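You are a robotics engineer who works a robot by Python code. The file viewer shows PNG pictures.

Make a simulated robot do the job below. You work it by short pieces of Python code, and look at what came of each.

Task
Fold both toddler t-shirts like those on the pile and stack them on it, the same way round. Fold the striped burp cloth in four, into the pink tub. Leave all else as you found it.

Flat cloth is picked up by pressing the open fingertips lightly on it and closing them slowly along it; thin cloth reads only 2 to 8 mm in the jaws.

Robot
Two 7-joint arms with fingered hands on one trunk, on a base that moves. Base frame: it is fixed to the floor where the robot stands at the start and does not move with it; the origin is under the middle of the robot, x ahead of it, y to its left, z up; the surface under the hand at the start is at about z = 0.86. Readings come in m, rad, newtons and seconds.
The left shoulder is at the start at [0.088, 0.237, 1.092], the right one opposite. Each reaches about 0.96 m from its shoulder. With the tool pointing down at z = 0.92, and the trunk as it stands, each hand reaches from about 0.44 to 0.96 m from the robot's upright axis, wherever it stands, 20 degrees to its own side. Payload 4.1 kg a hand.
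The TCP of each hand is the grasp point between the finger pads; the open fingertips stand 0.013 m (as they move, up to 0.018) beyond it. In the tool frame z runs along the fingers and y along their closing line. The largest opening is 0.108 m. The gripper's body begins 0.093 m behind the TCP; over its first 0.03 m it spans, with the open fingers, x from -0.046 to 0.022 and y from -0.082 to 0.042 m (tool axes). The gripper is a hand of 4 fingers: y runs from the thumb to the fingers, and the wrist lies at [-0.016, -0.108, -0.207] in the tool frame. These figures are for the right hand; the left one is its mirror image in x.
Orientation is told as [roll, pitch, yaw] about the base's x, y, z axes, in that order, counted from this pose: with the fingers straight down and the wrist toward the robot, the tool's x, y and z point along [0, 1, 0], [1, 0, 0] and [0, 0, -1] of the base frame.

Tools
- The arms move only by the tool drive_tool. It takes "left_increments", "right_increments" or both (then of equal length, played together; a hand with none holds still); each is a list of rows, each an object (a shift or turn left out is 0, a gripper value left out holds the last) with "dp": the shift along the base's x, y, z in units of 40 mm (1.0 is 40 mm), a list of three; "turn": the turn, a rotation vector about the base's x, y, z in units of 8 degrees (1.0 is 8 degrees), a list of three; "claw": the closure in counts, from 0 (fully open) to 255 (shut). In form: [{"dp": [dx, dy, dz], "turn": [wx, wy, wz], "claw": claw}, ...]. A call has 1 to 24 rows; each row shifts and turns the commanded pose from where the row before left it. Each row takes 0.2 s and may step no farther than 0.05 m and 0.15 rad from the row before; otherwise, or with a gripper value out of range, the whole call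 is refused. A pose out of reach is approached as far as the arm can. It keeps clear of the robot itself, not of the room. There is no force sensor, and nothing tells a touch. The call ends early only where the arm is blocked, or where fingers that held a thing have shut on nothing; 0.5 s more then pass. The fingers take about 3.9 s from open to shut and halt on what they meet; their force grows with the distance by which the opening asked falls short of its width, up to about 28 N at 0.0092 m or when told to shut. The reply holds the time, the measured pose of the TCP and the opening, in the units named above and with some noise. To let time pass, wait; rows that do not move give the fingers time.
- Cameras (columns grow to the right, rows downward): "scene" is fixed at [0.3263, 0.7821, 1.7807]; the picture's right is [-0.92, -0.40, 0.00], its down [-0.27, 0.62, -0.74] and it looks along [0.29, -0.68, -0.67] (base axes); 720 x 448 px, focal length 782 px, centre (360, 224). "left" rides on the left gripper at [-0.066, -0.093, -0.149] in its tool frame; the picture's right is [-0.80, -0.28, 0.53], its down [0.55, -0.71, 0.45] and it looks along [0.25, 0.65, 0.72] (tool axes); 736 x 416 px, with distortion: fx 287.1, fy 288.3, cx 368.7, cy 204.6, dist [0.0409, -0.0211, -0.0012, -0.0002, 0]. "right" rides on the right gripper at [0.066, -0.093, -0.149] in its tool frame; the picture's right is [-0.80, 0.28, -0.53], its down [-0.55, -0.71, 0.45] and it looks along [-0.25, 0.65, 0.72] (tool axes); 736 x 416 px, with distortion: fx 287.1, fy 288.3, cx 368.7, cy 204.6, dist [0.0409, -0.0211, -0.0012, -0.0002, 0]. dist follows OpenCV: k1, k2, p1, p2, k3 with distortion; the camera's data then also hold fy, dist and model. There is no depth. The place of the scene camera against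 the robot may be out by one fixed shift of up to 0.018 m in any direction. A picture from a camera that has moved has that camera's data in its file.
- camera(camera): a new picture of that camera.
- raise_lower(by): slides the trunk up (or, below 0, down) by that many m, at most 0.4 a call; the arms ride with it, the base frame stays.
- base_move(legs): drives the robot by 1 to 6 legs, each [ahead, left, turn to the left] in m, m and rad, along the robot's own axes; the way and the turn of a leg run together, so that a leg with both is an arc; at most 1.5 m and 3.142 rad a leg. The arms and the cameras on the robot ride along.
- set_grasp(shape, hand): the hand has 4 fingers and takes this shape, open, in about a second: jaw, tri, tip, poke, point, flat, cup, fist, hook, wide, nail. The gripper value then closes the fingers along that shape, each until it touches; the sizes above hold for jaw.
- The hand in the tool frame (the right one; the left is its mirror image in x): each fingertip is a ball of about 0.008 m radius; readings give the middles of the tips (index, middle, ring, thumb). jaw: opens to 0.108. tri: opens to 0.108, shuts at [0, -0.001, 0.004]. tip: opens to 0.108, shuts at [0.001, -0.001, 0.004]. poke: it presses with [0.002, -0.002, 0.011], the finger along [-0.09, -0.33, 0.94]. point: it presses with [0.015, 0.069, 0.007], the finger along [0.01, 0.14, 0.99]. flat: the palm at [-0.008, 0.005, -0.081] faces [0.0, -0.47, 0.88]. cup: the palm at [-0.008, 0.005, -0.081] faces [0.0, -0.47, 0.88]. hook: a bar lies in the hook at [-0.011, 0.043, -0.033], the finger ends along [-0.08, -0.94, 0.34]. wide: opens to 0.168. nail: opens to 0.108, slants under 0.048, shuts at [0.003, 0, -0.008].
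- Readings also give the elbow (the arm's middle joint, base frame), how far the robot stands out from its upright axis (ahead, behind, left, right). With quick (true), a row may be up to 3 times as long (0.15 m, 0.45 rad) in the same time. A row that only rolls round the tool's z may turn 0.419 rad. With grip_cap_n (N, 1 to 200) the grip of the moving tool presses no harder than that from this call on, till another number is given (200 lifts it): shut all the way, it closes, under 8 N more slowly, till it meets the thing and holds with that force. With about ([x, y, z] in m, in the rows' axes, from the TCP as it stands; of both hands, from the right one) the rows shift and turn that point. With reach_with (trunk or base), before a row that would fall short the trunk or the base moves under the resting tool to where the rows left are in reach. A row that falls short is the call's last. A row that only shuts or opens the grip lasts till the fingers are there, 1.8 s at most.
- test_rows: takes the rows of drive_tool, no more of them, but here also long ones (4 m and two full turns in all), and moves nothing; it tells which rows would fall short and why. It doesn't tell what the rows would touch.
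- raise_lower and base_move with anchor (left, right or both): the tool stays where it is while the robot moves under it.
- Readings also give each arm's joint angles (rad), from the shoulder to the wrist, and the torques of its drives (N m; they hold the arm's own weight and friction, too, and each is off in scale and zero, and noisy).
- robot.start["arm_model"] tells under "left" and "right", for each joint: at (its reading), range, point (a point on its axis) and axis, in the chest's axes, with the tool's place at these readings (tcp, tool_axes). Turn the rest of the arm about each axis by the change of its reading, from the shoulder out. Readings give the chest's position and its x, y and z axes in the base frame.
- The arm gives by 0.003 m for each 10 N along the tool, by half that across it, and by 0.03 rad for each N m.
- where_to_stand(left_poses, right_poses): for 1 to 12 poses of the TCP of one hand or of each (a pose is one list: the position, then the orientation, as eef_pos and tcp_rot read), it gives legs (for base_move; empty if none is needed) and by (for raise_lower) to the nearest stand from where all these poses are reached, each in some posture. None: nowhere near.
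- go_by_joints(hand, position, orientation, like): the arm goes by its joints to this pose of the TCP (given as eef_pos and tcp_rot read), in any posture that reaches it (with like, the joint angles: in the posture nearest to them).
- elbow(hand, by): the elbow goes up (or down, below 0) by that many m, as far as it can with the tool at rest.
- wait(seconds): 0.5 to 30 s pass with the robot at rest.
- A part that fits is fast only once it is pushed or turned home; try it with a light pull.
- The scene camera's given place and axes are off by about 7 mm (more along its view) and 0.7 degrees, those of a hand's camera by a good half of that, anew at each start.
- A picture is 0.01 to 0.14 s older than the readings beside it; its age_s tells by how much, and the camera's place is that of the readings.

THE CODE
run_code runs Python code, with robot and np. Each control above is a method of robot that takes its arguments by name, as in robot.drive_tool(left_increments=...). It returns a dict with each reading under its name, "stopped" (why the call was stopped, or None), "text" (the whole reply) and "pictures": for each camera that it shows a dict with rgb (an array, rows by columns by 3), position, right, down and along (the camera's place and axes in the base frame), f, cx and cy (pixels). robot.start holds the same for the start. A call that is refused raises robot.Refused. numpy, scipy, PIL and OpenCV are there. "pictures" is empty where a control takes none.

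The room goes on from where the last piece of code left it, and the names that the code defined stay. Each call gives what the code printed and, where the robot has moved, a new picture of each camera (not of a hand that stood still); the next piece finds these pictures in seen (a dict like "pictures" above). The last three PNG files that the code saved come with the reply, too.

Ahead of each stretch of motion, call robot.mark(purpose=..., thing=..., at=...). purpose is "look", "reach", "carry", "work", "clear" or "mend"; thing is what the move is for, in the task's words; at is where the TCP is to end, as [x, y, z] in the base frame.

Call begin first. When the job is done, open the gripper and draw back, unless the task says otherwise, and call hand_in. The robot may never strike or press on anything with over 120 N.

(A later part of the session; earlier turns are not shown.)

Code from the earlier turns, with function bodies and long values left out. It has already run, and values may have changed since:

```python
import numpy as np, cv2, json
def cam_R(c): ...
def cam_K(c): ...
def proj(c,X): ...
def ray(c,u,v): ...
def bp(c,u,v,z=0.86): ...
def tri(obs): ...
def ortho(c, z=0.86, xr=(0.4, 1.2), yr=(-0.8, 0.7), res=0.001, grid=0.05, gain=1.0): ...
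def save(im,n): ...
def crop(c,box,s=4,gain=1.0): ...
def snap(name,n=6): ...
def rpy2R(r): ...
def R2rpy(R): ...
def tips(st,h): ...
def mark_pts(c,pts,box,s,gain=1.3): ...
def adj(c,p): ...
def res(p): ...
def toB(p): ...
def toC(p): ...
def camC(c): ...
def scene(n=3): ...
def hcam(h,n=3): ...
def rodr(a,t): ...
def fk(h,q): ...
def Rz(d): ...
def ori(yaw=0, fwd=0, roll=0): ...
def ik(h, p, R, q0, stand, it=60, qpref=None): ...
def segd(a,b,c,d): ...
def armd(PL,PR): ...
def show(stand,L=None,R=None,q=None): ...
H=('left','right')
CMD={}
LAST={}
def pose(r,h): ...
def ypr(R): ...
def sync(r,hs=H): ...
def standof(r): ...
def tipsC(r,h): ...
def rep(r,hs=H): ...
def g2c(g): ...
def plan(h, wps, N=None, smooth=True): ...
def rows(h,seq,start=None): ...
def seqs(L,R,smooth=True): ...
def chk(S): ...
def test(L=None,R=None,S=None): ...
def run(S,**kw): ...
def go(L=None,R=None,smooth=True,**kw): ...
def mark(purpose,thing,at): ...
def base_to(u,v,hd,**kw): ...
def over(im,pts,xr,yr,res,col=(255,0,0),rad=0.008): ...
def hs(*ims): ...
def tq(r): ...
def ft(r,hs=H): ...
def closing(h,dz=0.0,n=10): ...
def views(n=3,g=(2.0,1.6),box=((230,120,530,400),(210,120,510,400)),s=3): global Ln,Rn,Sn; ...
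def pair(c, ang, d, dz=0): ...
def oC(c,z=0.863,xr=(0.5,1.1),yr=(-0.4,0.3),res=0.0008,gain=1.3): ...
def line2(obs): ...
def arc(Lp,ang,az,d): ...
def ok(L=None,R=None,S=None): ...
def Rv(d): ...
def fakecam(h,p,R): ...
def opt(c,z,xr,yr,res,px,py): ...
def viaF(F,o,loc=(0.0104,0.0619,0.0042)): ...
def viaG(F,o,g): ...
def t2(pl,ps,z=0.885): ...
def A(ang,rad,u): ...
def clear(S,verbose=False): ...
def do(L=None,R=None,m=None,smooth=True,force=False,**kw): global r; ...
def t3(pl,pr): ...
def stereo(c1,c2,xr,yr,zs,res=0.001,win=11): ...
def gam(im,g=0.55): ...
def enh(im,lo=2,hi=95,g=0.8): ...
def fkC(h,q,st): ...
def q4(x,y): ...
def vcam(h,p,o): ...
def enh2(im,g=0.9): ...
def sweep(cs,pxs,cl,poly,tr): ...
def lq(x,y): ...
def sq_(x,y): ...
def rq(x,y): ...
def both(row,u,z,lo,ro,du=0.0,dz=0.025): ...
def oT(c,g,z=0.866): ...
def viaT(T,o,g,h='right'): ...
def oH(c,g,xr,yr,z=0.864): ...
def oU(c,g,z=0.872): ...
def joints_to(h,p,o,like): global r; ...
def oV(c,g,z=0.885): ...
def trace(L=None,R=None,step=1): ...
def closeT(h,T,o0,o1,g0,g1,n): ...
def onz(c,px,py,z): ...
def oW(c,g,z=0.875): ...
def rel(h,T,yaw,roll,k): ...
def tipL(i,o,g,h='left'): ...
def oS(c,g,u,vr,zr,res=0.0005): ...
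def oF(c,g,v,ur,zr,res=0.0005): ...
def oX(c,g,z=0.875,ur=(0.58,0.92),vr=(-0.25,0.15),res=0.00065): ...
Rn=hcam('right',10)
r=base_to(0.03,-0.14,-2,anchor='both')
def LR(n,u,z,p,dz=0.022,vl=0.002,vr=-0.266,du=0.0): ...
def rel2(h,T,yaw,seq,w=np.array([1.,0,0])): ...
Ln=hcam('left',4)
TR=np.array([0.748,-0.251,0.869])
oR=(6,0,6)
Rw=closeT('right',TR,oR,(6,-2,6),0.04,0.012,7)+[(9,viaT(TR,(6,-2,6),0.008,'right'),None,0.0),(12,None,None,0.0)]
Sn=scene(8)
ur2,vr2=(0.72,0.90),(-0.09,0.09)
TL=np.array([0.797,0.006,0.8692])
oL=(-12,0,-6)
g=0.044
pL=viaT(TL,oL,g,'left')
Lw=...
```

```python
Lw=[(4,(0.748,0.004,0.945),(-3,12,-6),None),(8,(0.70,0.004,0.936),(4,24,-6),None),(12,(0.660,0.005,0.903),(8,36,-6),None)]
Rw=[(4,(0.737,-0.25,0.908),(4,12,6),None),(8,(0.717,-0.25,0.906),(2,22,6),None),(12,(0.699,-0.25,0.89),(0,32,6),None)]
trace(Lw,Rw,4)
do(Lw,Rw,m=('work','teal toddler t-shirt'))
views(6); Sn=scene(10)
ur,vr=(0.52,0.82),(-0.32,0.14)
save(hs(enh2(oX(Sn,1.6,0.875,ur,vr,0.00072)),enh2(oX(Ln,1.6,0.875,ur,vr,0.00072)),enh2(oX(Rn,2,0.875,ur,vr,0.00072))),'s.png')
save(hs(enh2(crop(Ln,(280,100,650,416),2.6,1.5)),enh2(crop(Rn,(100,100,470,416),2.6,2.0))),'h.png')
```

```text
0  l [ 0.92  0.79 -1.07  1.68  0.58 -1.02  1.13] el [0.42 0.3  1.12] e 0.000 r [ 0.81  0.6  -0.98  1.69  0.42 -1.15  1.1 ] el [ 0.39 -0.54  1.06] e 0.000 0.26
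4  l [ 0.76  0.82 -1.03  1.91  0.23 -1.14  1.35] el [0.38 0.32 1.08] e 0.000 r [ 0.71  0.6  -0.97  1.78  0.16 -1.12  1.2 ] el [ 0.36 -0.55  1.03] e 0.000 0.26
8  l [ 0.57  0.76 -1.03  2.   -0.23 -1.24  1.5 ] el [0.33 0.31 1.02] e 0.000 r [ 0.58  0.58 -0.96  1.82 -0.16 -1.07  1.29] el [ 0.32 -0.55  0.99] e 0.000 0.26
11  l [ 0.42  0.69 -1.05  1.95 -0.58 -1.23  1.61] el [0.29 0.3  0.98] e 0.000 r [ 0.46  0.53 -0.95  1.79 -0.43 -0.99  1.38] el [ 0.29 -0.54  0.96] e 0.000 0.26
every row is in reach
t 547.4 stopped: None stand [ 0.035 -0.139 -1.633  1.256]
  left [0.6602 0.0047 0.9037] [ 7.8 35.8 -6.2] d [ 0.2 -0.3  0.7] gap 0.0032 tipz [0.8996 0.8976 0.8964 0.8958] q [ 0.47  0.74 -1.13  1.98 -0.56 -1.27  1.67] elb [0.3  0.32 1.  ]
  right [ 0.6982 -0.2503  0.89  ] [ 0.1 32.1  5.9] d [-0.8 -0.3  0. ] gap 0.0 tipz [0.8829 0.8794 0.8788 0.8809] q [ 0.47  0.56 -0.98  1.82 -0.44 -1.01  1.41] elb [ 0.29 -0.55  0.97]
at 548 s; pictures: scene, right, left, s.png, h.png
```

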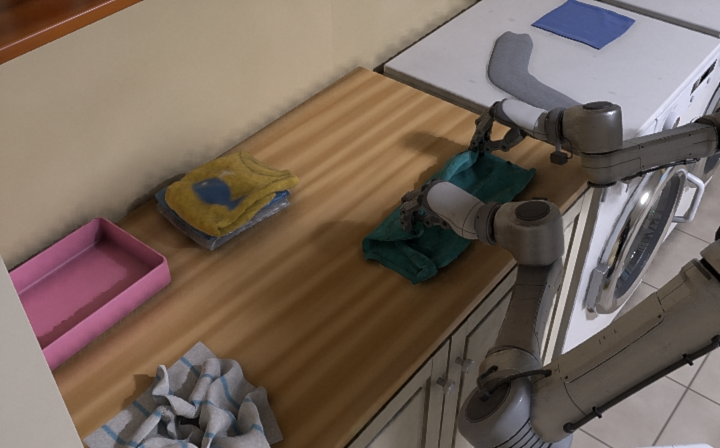

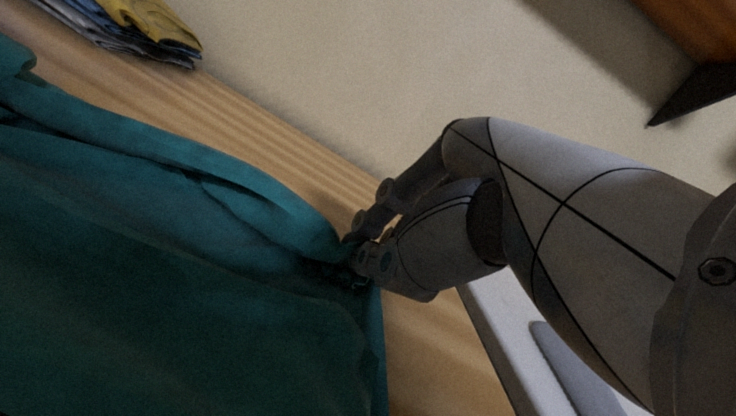

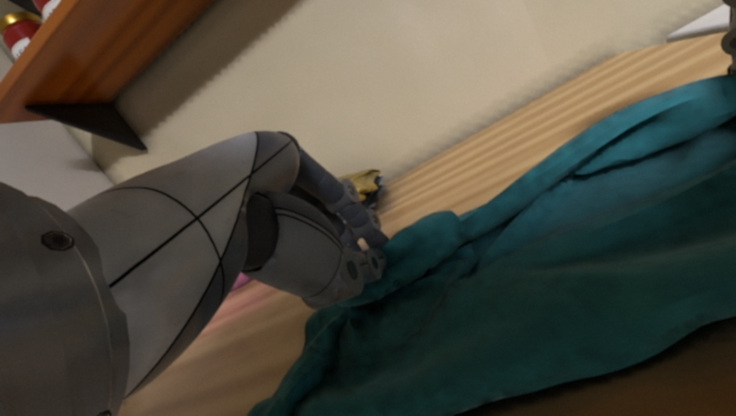

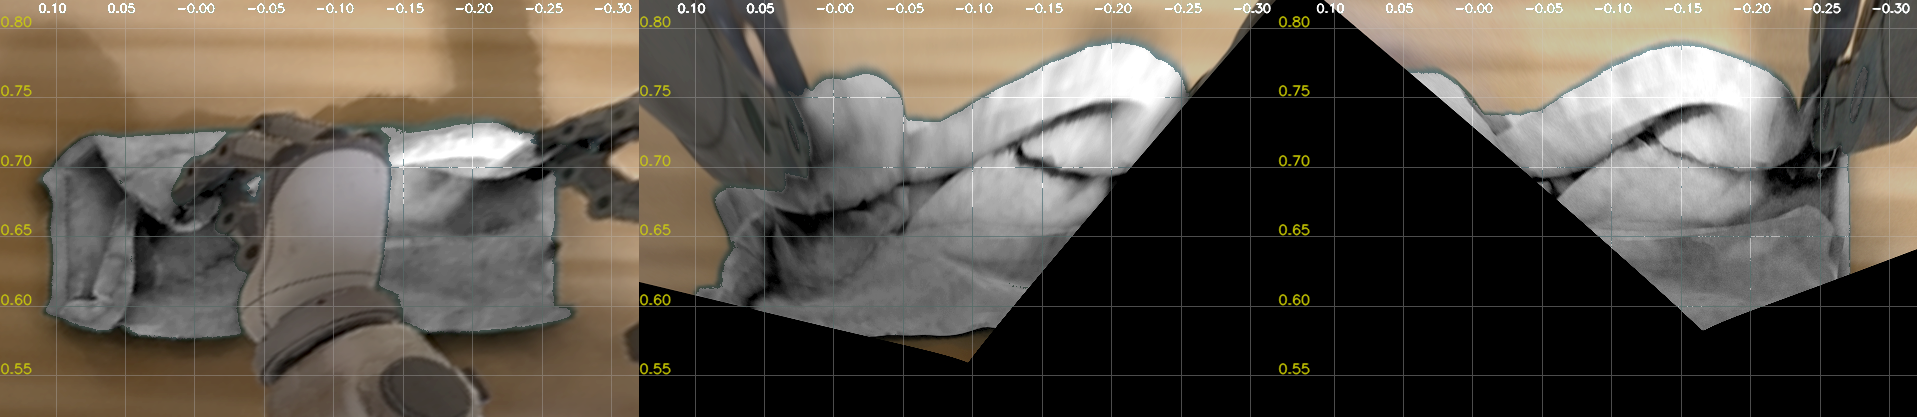

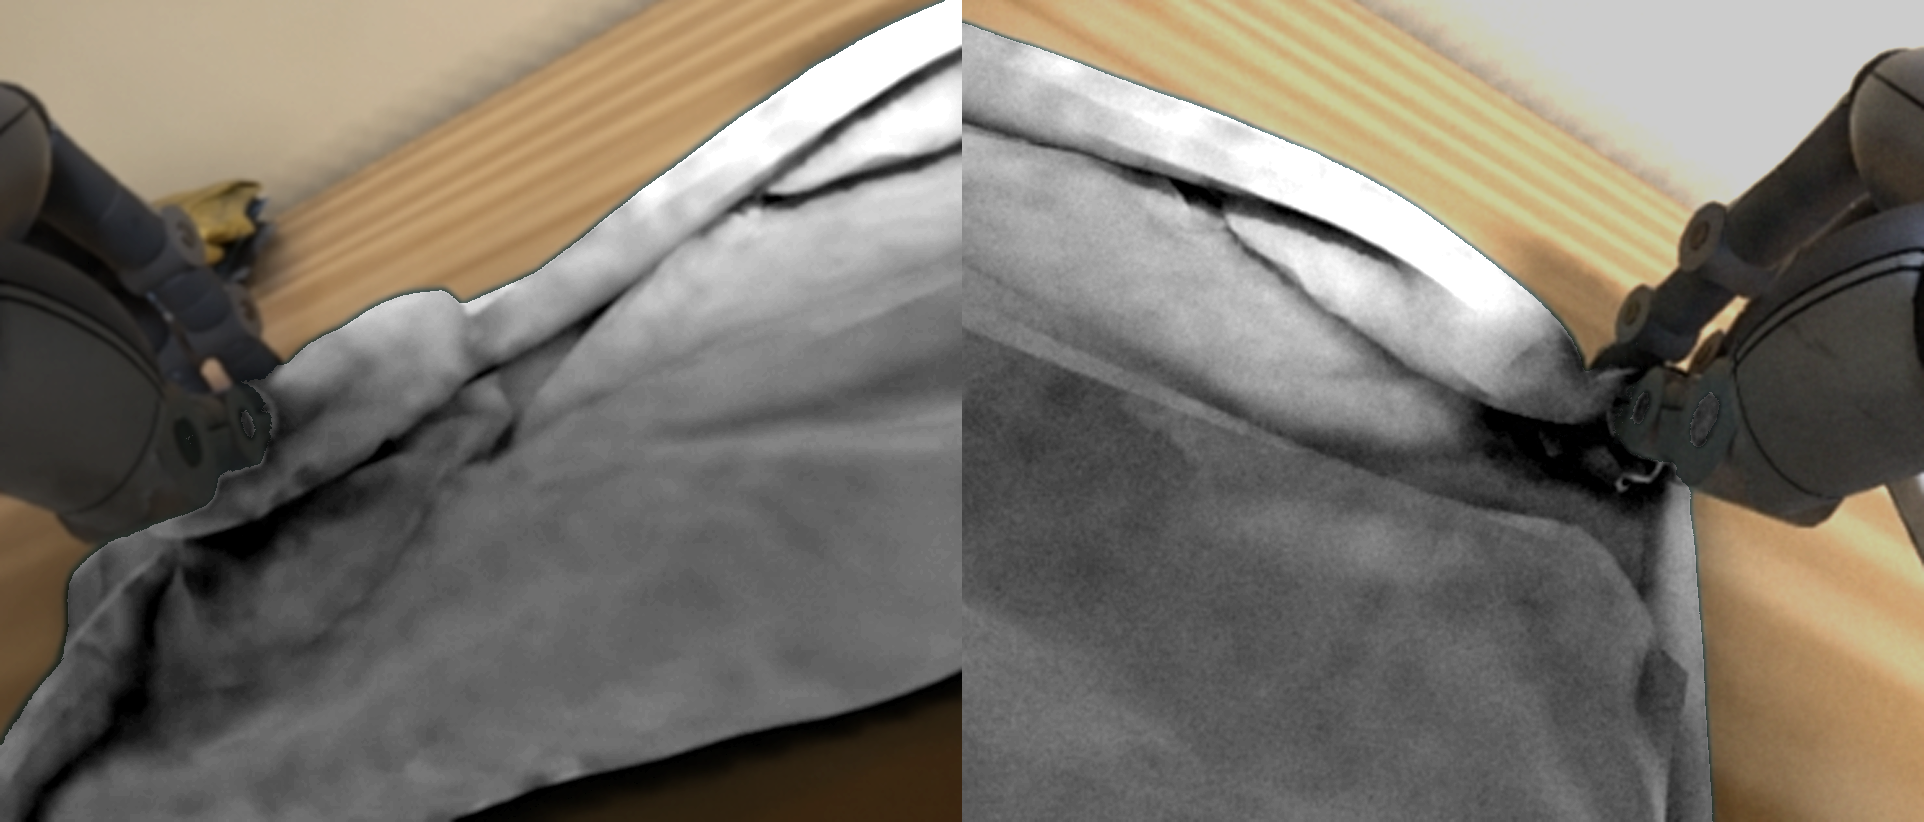

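```python
def rel3(h,F,yaw,seq,w):
    W=[]
    for n,d,zf,f,ro,g in seq:
        o=(yaw,f,ro); gg=max(g,0.003); Q=F+np.array(w)*d; Q[2]=zf+0.008; P=Q-tipL(1,o,gg,h); W.append((n,P,o,g))
        print(h,n,np.round([(P+tipL(i,o,gg,h))[2]-0.008 for i in range(4)],3))
    return W
FL=tipsC(r,'left')[1]; FR=tipsC(r,'right')[1]; print(FL,FR)
Lw=rel3('left',FL,8,[(4,0.004,0.897,16,-6,0.02),(7,0.025,0.891,0,-6,0.024),(10,0.05,0.886,-6,-6,0.026),(14,0.055,0.935,-2,-8,0.03)],(-1,0,0))
Rw=rel3('right',FR,0,[(4,0.002,0.881,12,6,0.02),(7,0.015,0.879,-4,6,0.024),(10,0.03,0.877,-8,6,0.026),(14,0.03,0.93,-4,8,0.03)],(-1,0,0))
Lw+=[(20,(0.66,0.06,0.975),(-25,0,-12),0.035)]; Rw+=[(20,(0.70,-0.20,0.965),(10,-5,10),0.035)]
do(Lw,Rw,m=('work','teal toddler t-shirt'))
views(6); Sn=scene(10)
save(hs(enh2(oX(Sn,1.6,0.88,ur,vr,0.00072)),enh2(oX(Ln,1.6,0.88,ur,vr,0.00072)),enh2(oX(Rn,2,0.88,ur,vr,0.00072))),'s.png')
save(hs(enh2(crop(Ln,(300,70,670,416),2.5,1.5)),enh2(crop(Rn,(50,70,420,416),2.5,2.0))),'h.png')
```

```text
[0.67100125 0.01556109 0.90557072] [ 0.70358164 -0.26193927  0.88744322]
left 4 [0.899 0.897 0.899 0.889]
left 7 [0.893 0.891 0.893 0.893]
left 10 [0.888 0.886 0.888 0.892]
left 14 [0.938 0.935 0.936 0.939]
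right 4 [0.883 0.881 0.883 0.876]
right 7 [0.881 0.879 0.881 0.884]
right 10 [0.879 0.877 0.879 0.885]
right 14 [0.933 0.93  0.931 0.935]
t 552.7 stopped: None stand [ 0.035 -0.139 -1.633  1.257]
  left [0.6599 0.0605 0.9751] [-25.   -0.1 -12.1] d [-0.1  0.5  0.1] gap 0.035 tipz [0.9651 0.9606 0.9615 0.964 ] q [ 0.7   1.08 -0.77  2.08  1.02 -1.03  0.73] elb [0.33 0.39 1.14]
  right [ 0.7001 -0.1997  0.9648] [10.1 -4.8 10.2] d [ 0.1  0.3 -0.2] gap 0.0347 tipz [0.9525 0.9492 0.9491 0.9556] q [ 0.87  0.56 -0.85  1.85  0.68 -1.42  1.04] elb [ 0.41 -0.52  1.07]
at 553 s; pictures: scene, right, left, s.png, h.png
```

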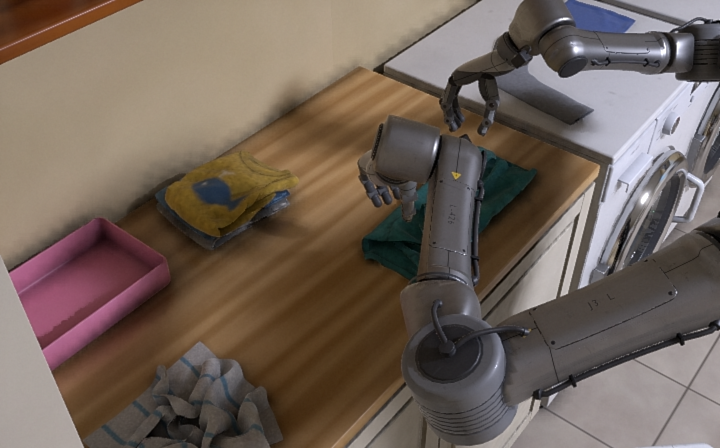

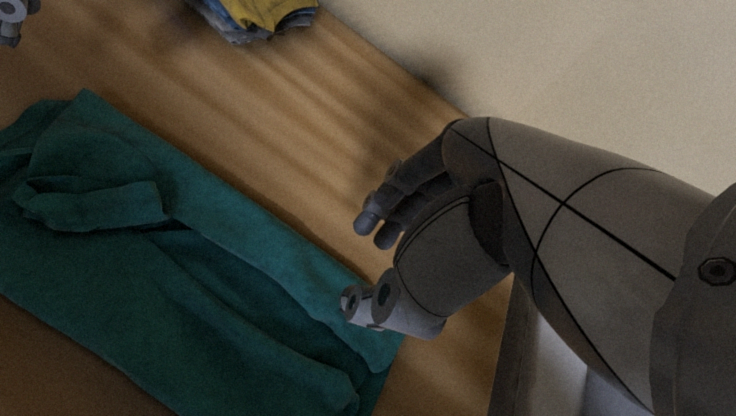

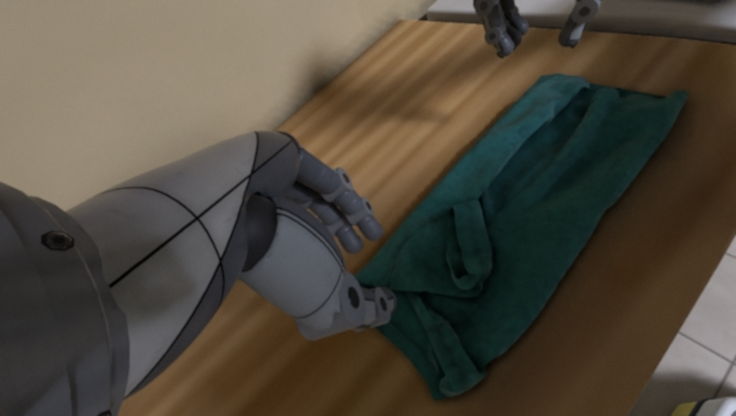

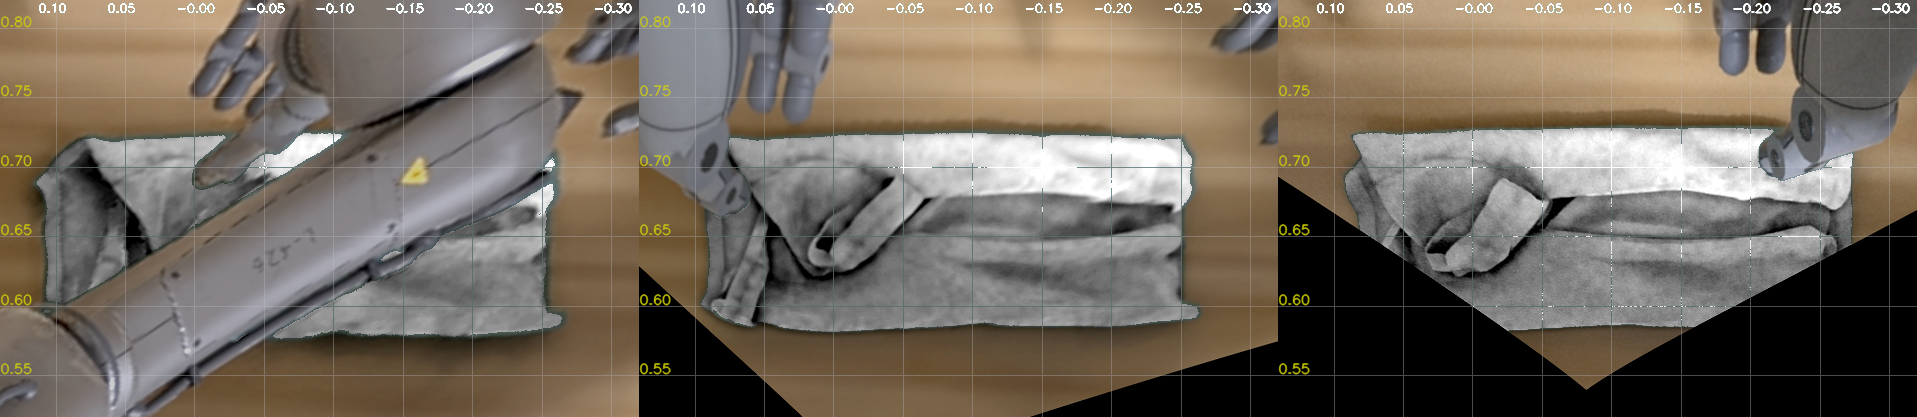

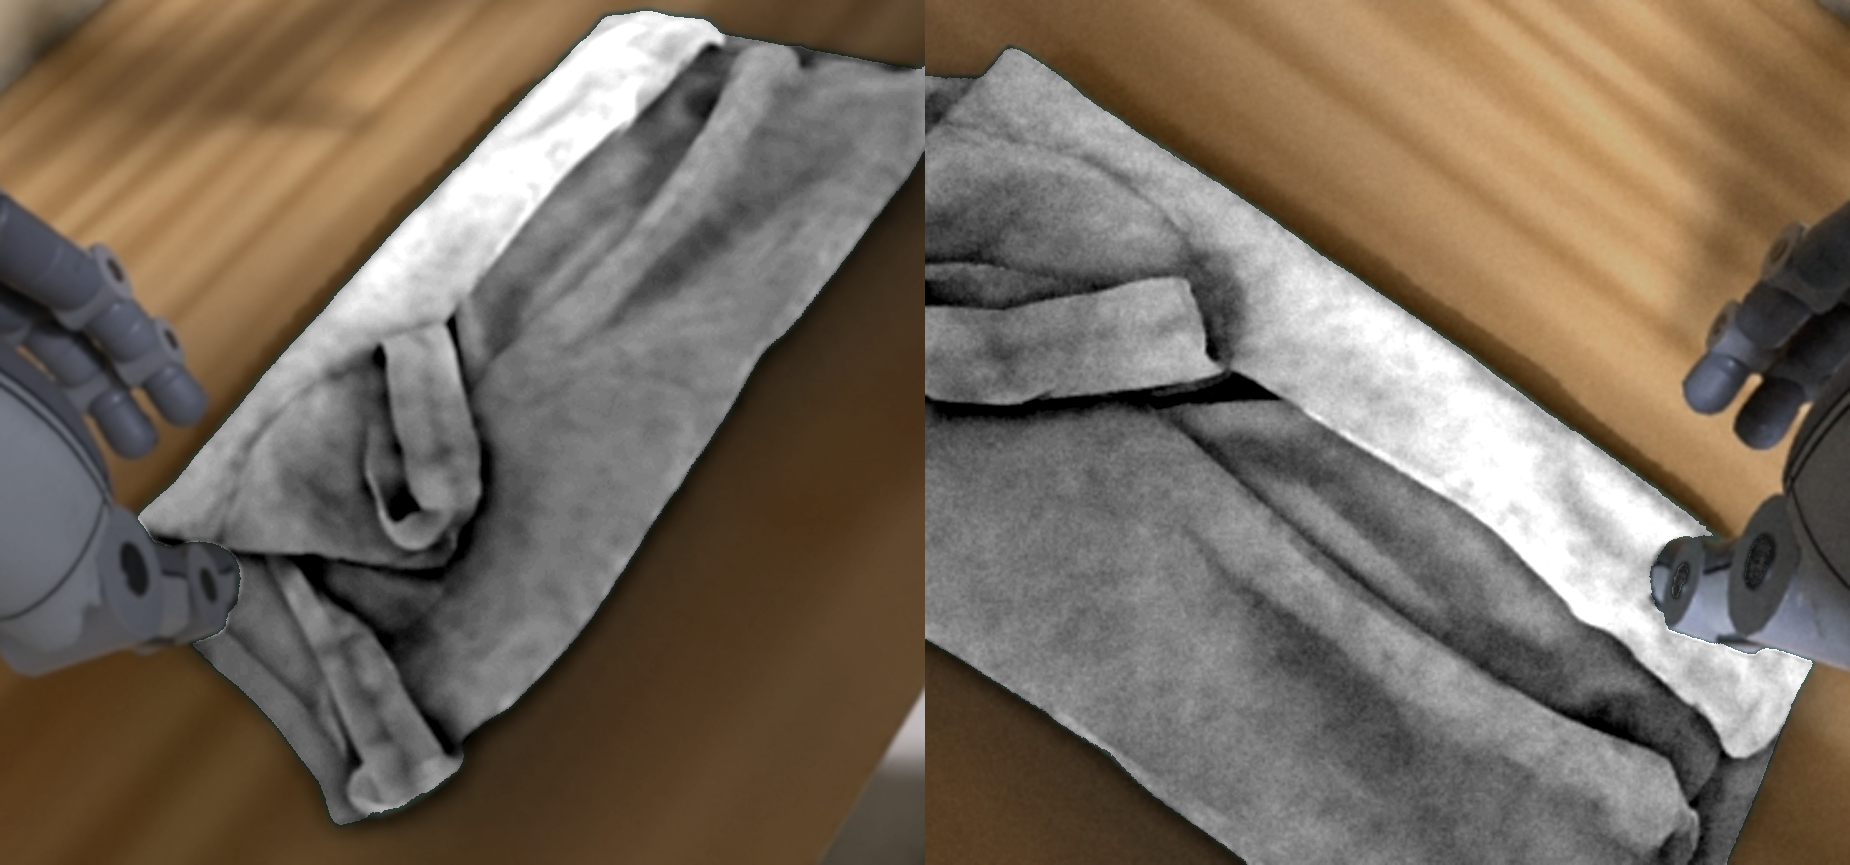

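```python
import inspect
views(3)
save(gam(Sn['rgb'] if isinstance(Sn,dict) else Sn,0.7) if False else crop(Sn,(0,0,720,448),2,1.6),'s.png')
a=oX(Sn,1.6,0.875,(0.52,0.85),(-0.33,0.17),0.0008); b=oX(Rn,2.0,0.875,(0.52,0.85),(-0.33,0.17),0.0008); c=oX(Ln,1.6,0.875,(0.52,0.85),(-0.33,0.17),0.0008)
print(a.shape)
save(hs(a,b,c),'o.png')
save(hs(crop(Ln,(0,0,736,416),1.3,1.6),crop(Rn,(0,0,736,416),1.3,2.0)),'h.png')
```

```text
(413, 625, 3)
at 553 s; pictures: s.png, o.png, h.png
```

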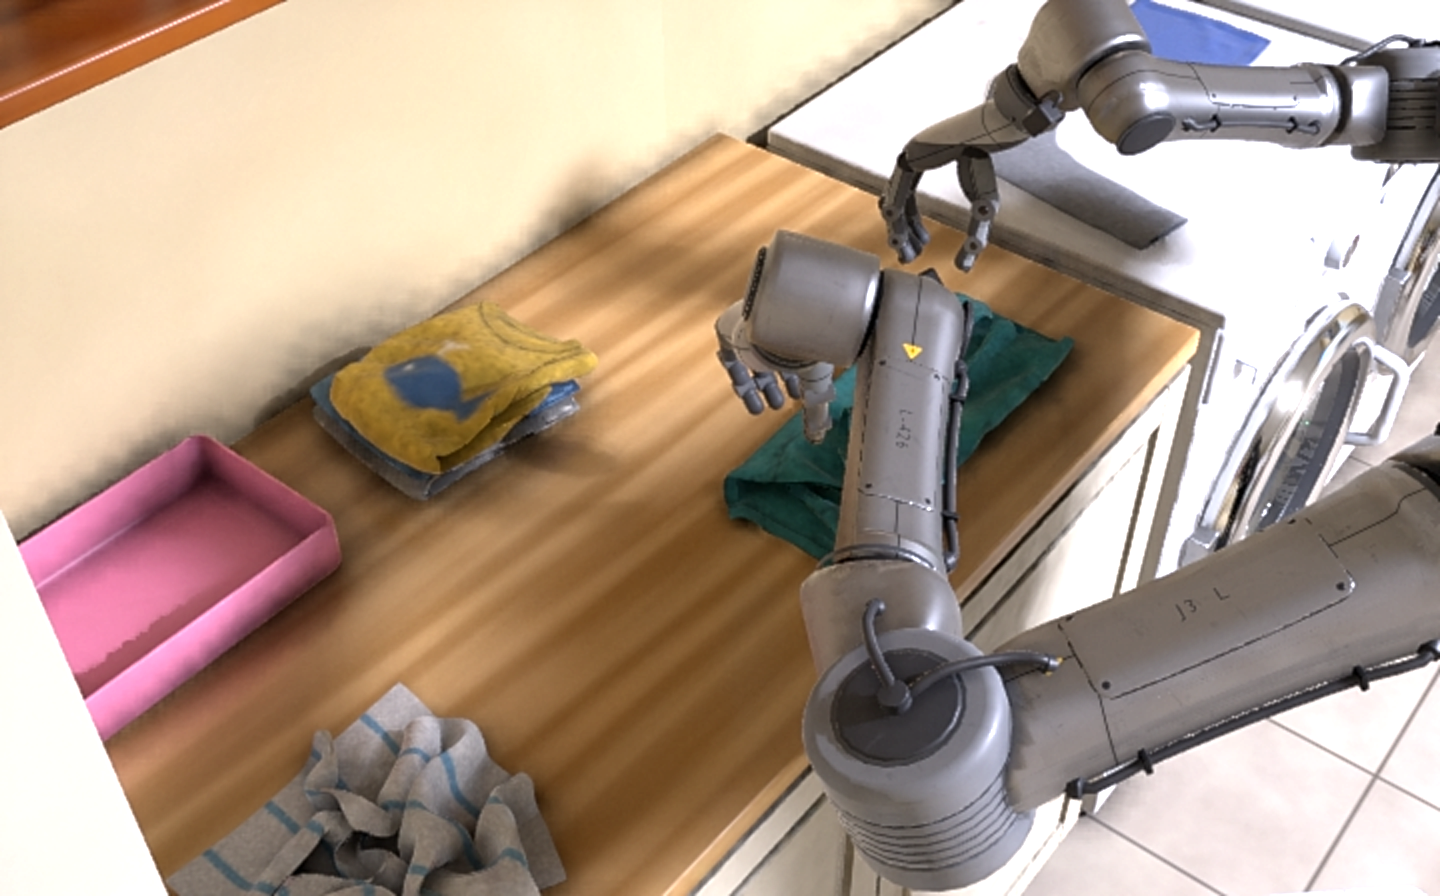

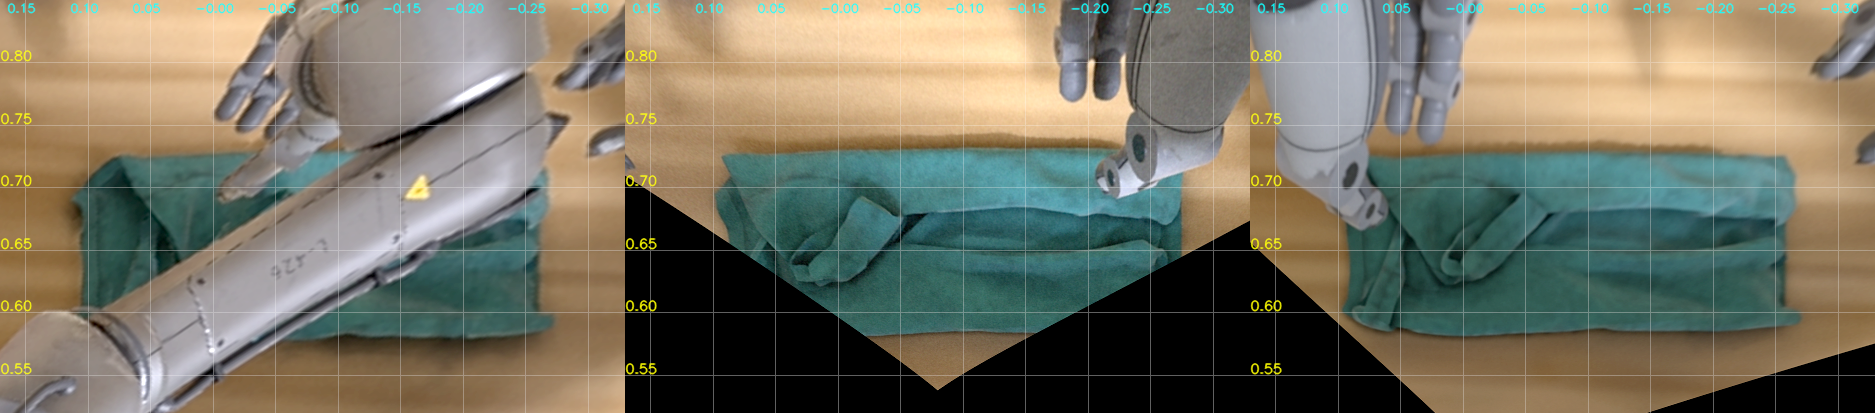

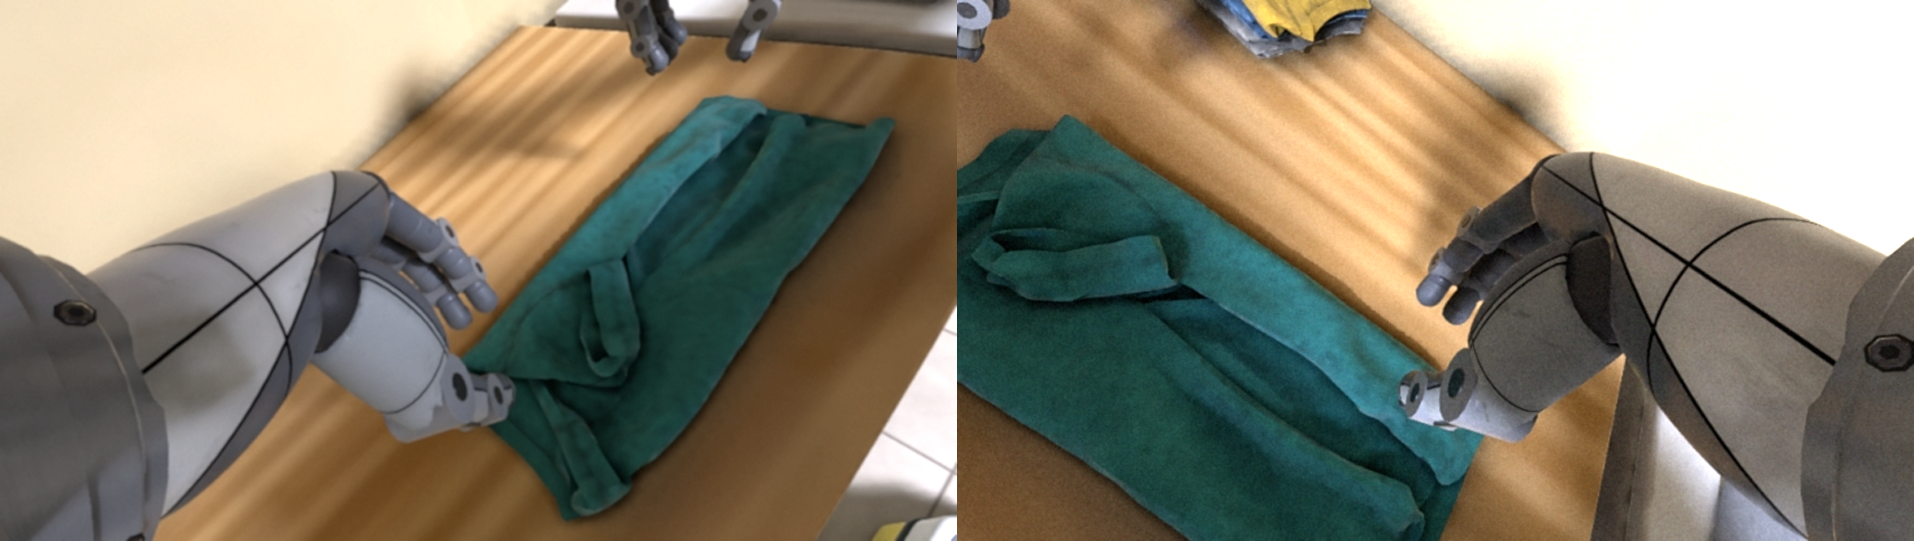

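```python
views(6)
save(hs(crop(Ln,(370,160,530,410),4,2.2),crop(Rn,(0,70,260,320),4,2.8)),'h.png')
save(crop(Sn,(340,160,460,300),6,2.2),'s.png')
```

```text
at 553 s; pictures: h.png, s.png
```

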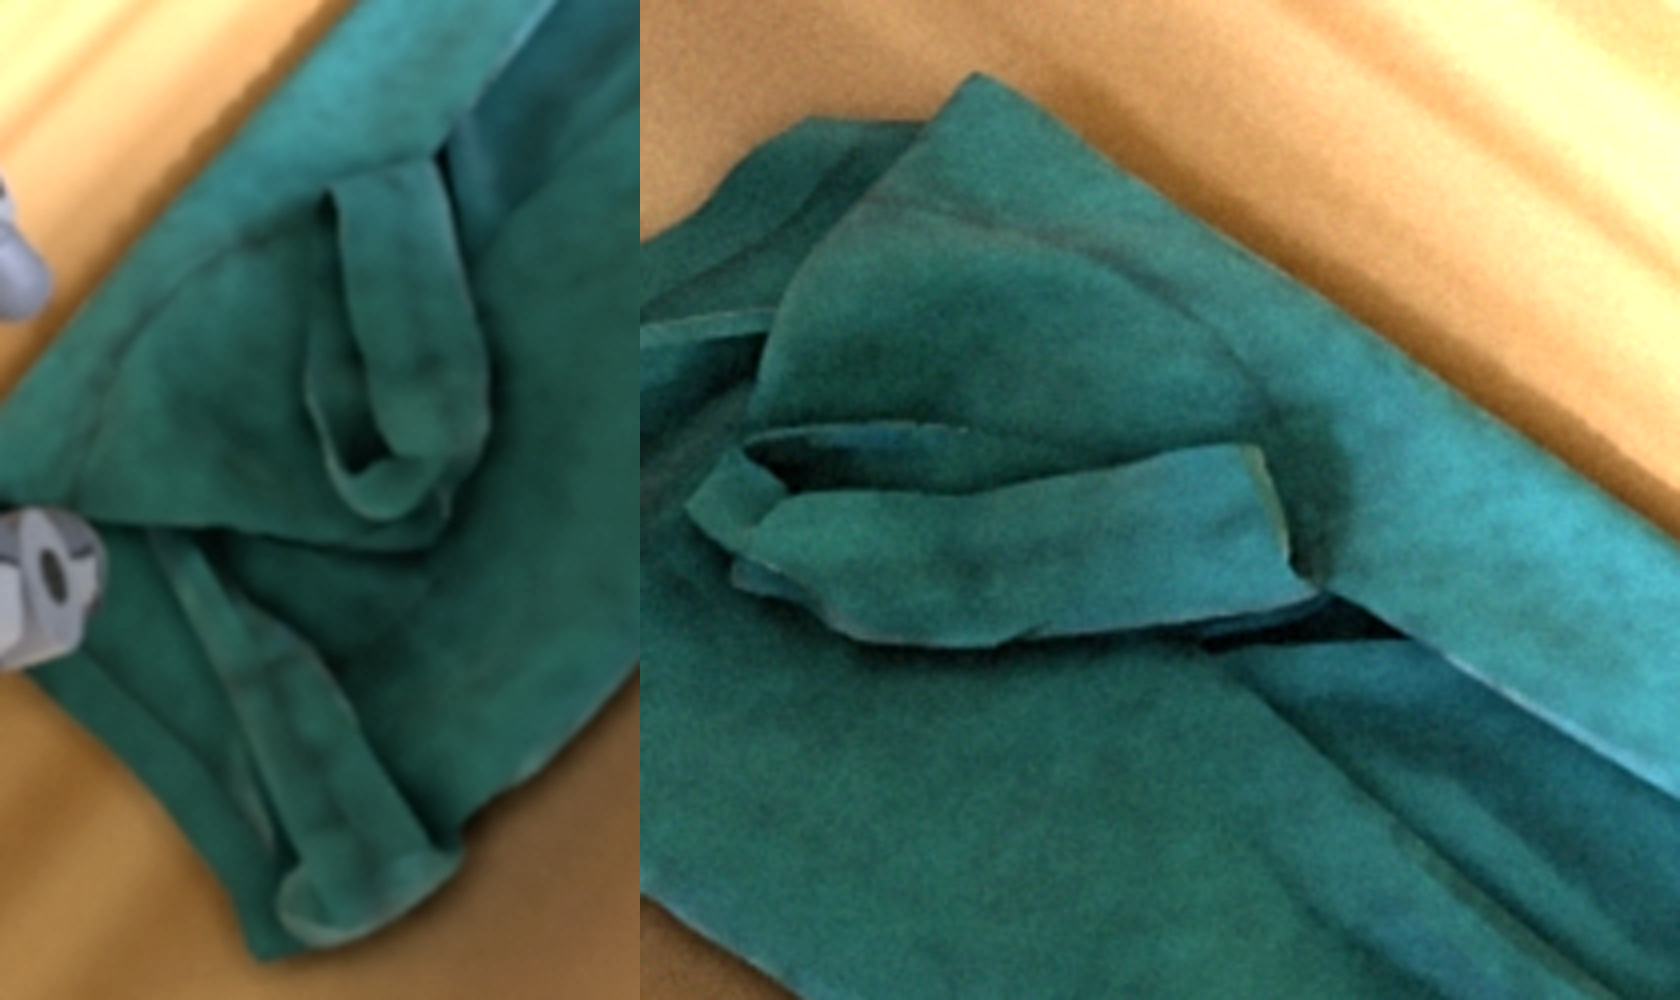

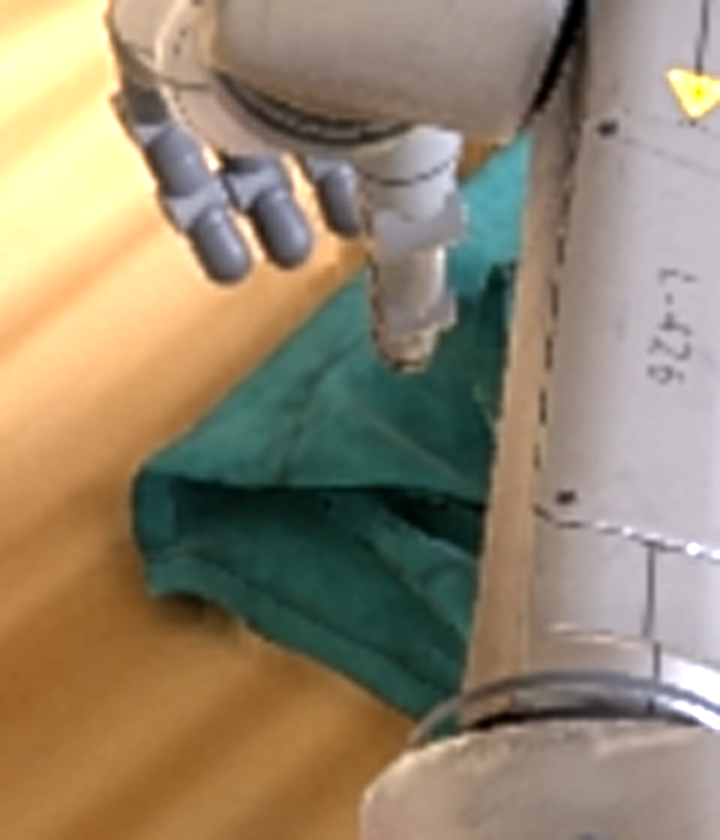

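```python
Lc=lambda x,y:(370+x/4,160+y/4); Rc=lambda x,y:((x-640)/4,70+y/4); Sc=lambda x,y:(340+x/6,160+y/6)
def T2(*a):
    try: return tri(*a)
    except Exception as e: return e
```

```text
at 553 s; pictures: none, as the robot has not moved
```

```python
for n,o in dict(cuffA=[(Ln,*Lc(330,190)),(Rn,*Rc(1250,447))],cuffA2=[(Ln,*Lc(435,158)),(Rn,*Rc(1290,565))],loop=[(Ln,*Lc(375,520)),(Rn,*Rc(690,510))],under=[(Ln,*Lc(440,545)),(Rn,*Rc(735,580))],
   low=[(Ln,*Lc(310,385)),(Rn,*Rc(900,422))],farsh=[(Rn,*Rc(975,73)),(Sn,*Sc(140,470))],collar=[(Rn,*Rc(808,118)),(Sn,*Sc(148,592))],cross=[(Ln,*Lc(150,530)),(Rn,*Rc(775,310)),(Sn,*Sc(330,492))]).items():
    X,e=tri(o); print(n,np.round(X,3),e)
for p in [(260,962),(282,900),(330,945),(460,865),(455,830),(215,680),(30,680)]:
    print(p,[np.round(onz(Ln,*Lc(*p),z),3) for z in (0.863,0.875,0.89)])
print(tipsC(LAST['r'],'left'),tipsC(LAST['r'],'right'))
print(np.round(LAST['r']['left_joint angles'],2),np.round(LAST['r']['right_joint angles'],2))
```

```text
cuffA [ 0.683 -0.035  0.9  ] [array([-1.7, -0.9]), array([-1.4,  2. ])]
cuffA2 [ 0.671 -0.056  0.897] [array([-1.9, -1. ]), array([-1.6,  2.3])]
loop [0.628 0.019 0.89 ] [array([2.4, 1.2]), array([ 2.2, -2.5])]
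under [0.621 0.013 0.877] [array([-0.9, -0.5]), array([-1.,  1.])]
low [0.654 0.007 0.899] [array([0.4, 0.2]), array([ 0.3, -0.4])]
farsh [0.72  0.083 0.883] [array([-1. ,  1.3]), array([-0.6, -0.5])]
collar [0.697 0.106 0.867] [array([-0.2,  0.3]), array([-0.1, -0.1])]
cross [0.666 0.054 0.883] [array([-0.9,  3. ]), array([ 7.6, -5.7]), array([3.6, 0.8])]
(260, 962) [array([0.602, 0.098, 0.863]), array([0.6  , 0.096, 0.875]), array([0.598, 0.095, 0.89 ])]
(282, 900) [array([0.606, 0.087, 0.863]), array([0.604, 0.086, 0.875]), array([0.601, 0.085, 0.89 ])]
(330, 945) [array([0.595, 0.086, 0.863]), array([0.593, 0.085, 0.875]), array([0.591, 0.084, 0.89 ])]
(460, 865) [array([0.586, 0.058, 0.863]), array([0.585, 0.058, 0.875]), array([0.583, 0.059, 0.89 ])]
(455, 830) [array([0.59 , 0.054, 0.863]), array([0.589, 0.054, 0.875]), array([0.587, 0.055, 0.89 ])]
(215, 680) [array([0.642, 0.065, 0.863]), array([0.638, 0.065, 0.875]), array([0.634, 0.065, 0.89 ])]
(30, 680) [array([0.674, 0.095, 0.863]), array([0.669, 0.094, 0.875]), array([0.663, 0.092, 0.89 ])]
[[0.67864023 0.04088684 0.97306494]
 [0.68557028 0.05860177 0.96859219]
 [0.69432391 0.07357725 0.96949157]
 [0.63770691 0.07188963 0.97197902]] [[ 0.72216447 -0.18600791  0.96053354]
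 [ 0.72618595 -0.20388565  0.95715952]
 [ 0.73002452 -0.22198965  0.95713443]
 [ 0.67506201 -0.20505034  0.96364382]]
[ 0.7   1.08 -0.77  2.08  1.02 -1.03  0.73] [ 0.87  0.56 -0.85  1.85  0.68 -1.42  1.04]
at 553 s; pictures: none, as the robot has not moved
```

```python
w=np.array([np.cos(np.radians(-140)),np.sin(np.radians(-140)),0])
F=np.array([0.700,0.006,0.0])
Rw=rel3('right',F,40,[(9,-0.012,0.925,-20,8,0.07),(12,0.004,0.887,-20,8,0.07),(15,0.045,0.884,-20,8,0.07),(19,0.10,0.879,-20,8,0.07)],w)
Rw+=[(22,Rw[-1][1]+[-0.005,0.0,0.04],(50,-15,5),0.06)]
Lw=[(8,(0.70,0.17,0.985),(-65,0,-5),0.043),(22,(0.712,0.13,0.96),(-88,0,0),0.043)]
for x in Rw: print(x)
trace(Lw,Rw,3)
st=standof(LAST['r']); Q={h:np.array(LAST['r'][h+'_joint angles']) for h in H}
for Lp,Rp in [(((0.71,0.073,0.873),(-90,0,0)),((0.603,0.076,0.873),(90,0,0))),(((0.71,-0.06,0.99),(-90,-10,0)),((0.603,-0.06,0.99),(90,10,0))),(((0.71,-0.19,0.90),(-90,-25,0)),((0.603,-0.19,0.90),(90,25,0))),(((0.71,-0.25,0.89),(-90,20,0)),((0.603,-0.25,0.89),(90,-20,0)))]:
    Q=show(st,Lp,Rp,Q)
```

```text
right 9 [0.928 0.925 0.926 0.956]
right 12 [0.89  0.887 0.888 0.918]
right 15 [0.887 0.884 0.885 0.915]
right 19 [0.882 0.879 0.88  0.91 ]
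(9, array([ 0.67430396, -0.00469026,  0.95279219]), (40, -20, 8), 0.07)
(12, array([ 0.66204724, -0.01497486,  0.91479219]), (40, -20, 8), 0.07)
(15, array([ 0.63063942, -0.04132915,  0.91179219]), (40, -20, 8), 0.07)
(19, array([ 0.58850698, -0.07668247,  0.90679219]), (40, -20, 8), 0.07)
(22, array([ 0.58350698, -0.07668247,  0.94679219]), (50, -15, 5), 0.06)
0  l [ 0.72  1.11 -0.78  2.01  1.15 -0.98  0.54] el [0.33 0.4  1.15] e 0.000 r [ 0.94  0.48 -0.9   1.75  0.72 -1.42  1.01] el [ 0.43 -0.49  1.08] e 0.000 0.24
3  l [ 0.78  1.17 -0.77  1.82  1.53 -0.97 -0.02] el [0.34 0.41 1.18] e 0.000 r [ 1.1   0.31 -0.99  1.55  0.85 -1.4   0.91] el [ 0.46 -0.41  1.11] e 0.000 0.2
6  l [ 0.84  1.13 -0.73  1.63  1.74 -1.12 -0.47] el [0.35 0.4  1.19] e 0.000 r [ 1.21  0.19 -1.04  1.36  1.01 -1.37  0.73] el [ 0.47 -0.36  1.14] e 0.000 0.19
9  l [ 0.87  1.1  -0.72  1.55  1.79 -1.21 -0.66] el [0.36 0.38 1.19] e 0.000 r [ 1.24  0.16 -1.08  1.27  1.12 -1.35  0.6 ] el [ 0.48 -0.34  1.15] e 0.000 0.18
12  l [ 0.88  1.07 -0.72  1.51  1.81 -1.25 -0.76] el [0.37 0.38 1.18] e 0.000 r [ 1.18  0.21 -1.13  1.37  1.09 -1.32  0.65] el [ 0.47 -0.36  1.13] e 0.000 0.21
15  l [ 0.9   1.04 -0.72  1.47  1.82 -1.29 -0.86] el [0.38 0.37 1.18] e 0.000 r [ 1.13  0.32 -1.15  1.59  1.06 -1.35  0.75] el [ 0.46 -0.41  1.12] e 0.000 0.24
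18  l [ 0.91  1.   -0.72  1.45  1.81 -1.32 -0.93] el [0.39 0.36 1.17] e 0.000 r [ 1.09  0.4  -1.18  1.75  1.04 -1.36  0.82] el [ 0.46 -0.45  1.11] e 0.000 0.27
21  l [ 0.92  0.96 -0.74  1.44  1.8  -1.33 -0.99] el [0.4  0.35 1.17] e 0.000 r [ 1.14  0.46 -1.18  1.86  1.06 -1.32  0.7 ] el [ 0.47 -0.46  1.14] e 0.000 0.24
every row is in reach
  left ((0.71, 0.073, 0.873), (-90, 0, 0)) err 0.000 0.0 [ 0.86  0.8  -0.79  1.39  1.68 -1.25 -1.03] elbow [0.41 0.31 1.11] wrist [0.73 0.18 1.08]
  right ((0.603, 0.076, 0.873), (90, 0, 0)) err 0.000 0.0 [ 1.26  0.16 -1.37  1.36  1.39 -0.8  -0.22] elbow [ 0.47 -0.34  1.14] wrist [ 0.62 -0.03  1.08]
   dist [0.24 0.22 0.21 0.11]
  left ((0.71, -0.06, 0.99), (-90, -10, 0)) err 0.000 0.0 [ 1.17  0.7  -0.98  1.54  1.59 -1.31 -0.57] elbow [0.47 0.24 1.19] wrist [0.73 0.01 1.21]
  right ((0.603, -0.06, 0.99), (90, 10, 0)) err 0.000 0.0 [ 1.16  0.59 -1.13  1.83  1.5  -0.86 -0.27] elbow [ 0.46 -0.51  1.17] wrist [ 0.62 -0.2   1.18]
   dist [0.24 0.22 0.22 0.11]
  left ((0.71, -0.19, 0.9), (-90, -25, 0)) err 0.000 0.0 [ 1.29  0.28 -1.24  1.16  1.41 -1.3  -0.46] elbow [0.5  0.08 1.17] wrist [ 0.73 -0.18  1.13]
  right ((0.603, -0.19, 0.9), (90, 25, 0)) err 0.000 0.0 [ 0.74  0.75 -0.84  1.77  1.83 -0.86 -0.91] elbow [ 0.36 -0.6   1.07] wrist [ 0.62 -0.38  1.04]
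   dist [0.24 0.22 0.22 0.11]
  left ((0.71, -0.25, 0.89), (-90, 20, 0)) err 0.000 0.0 [ 0.97  0.33 -0.84  1.23  1.65 -0.94 -0.9 ] elbow [0.46 0.13 1.08] wrist [ 0.73 -0.08  1.05]
  right ((0.603, -0.25, 0.89), (90, -20, 0)) err 0.000 0.0 [ 1.13  0.76 -1.3   1.86  1.38 -1.17 -0.31] elbow [ 0.44 -0.57  1.18] wrist [ 0.62 -0.28  1.12]
   dist [0.24 0.22 0.22 0.11]
at 553 s; pictures: scene
```

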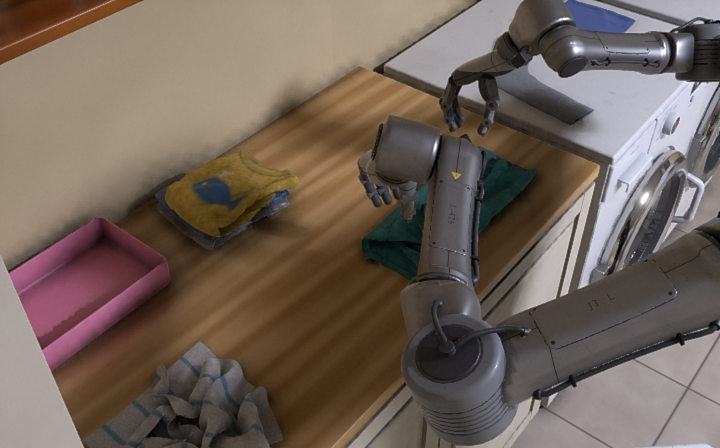

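```python
do(Lw,Rw,('work','teal t-shirt sleeve'))
views(3)
save(hs(crop(Ln,(0,0,736,416),1.3,1.6),crop(Rn,(0,0,736,416),1.3,2.0)),'h.png')
save(hs(oX(Sn,1.6,0.875,(0.52,0.85),(-0.33,0.17),0.0008),oX(Ln,1.6,0.875,(0.52,0.85),(-0.33,0.17),0.0008),oX(Rn,2.0,0.875,(0.52,0.85),(-0.33,0.17),0.0008)),'o.png')
```

```text
t 558.3 stopped: None stand [ 0.035 -0.139 -1.633  1.256]
  left [0.7111 0.1302 0.9604] [-88.    0.3   0. ] d [-0.9  0.2  0.4] gap 0.0428 tipz [0.9479 0.9479 0.9522 0.9501] q [ 0.91  0.98 -0.74  1.5   1.81 -1.32 -0.97] elb [0.39 0.35 1.17]
  right [ 0.5832 -0.0767  0.9469] [ 49.9 -14.8   5.3] d [-0.3  0.   0.1] gap 0.0602 tipz [0.9259 0.925  0.9255 0.9451] q [ 1.01  0.39 -1.02  1.88  0.97 -1.48  0.63] elb [ 0.45 -0.45  1.09]
at 558 s; pictures: scene, right, left, h.png, o.png
```

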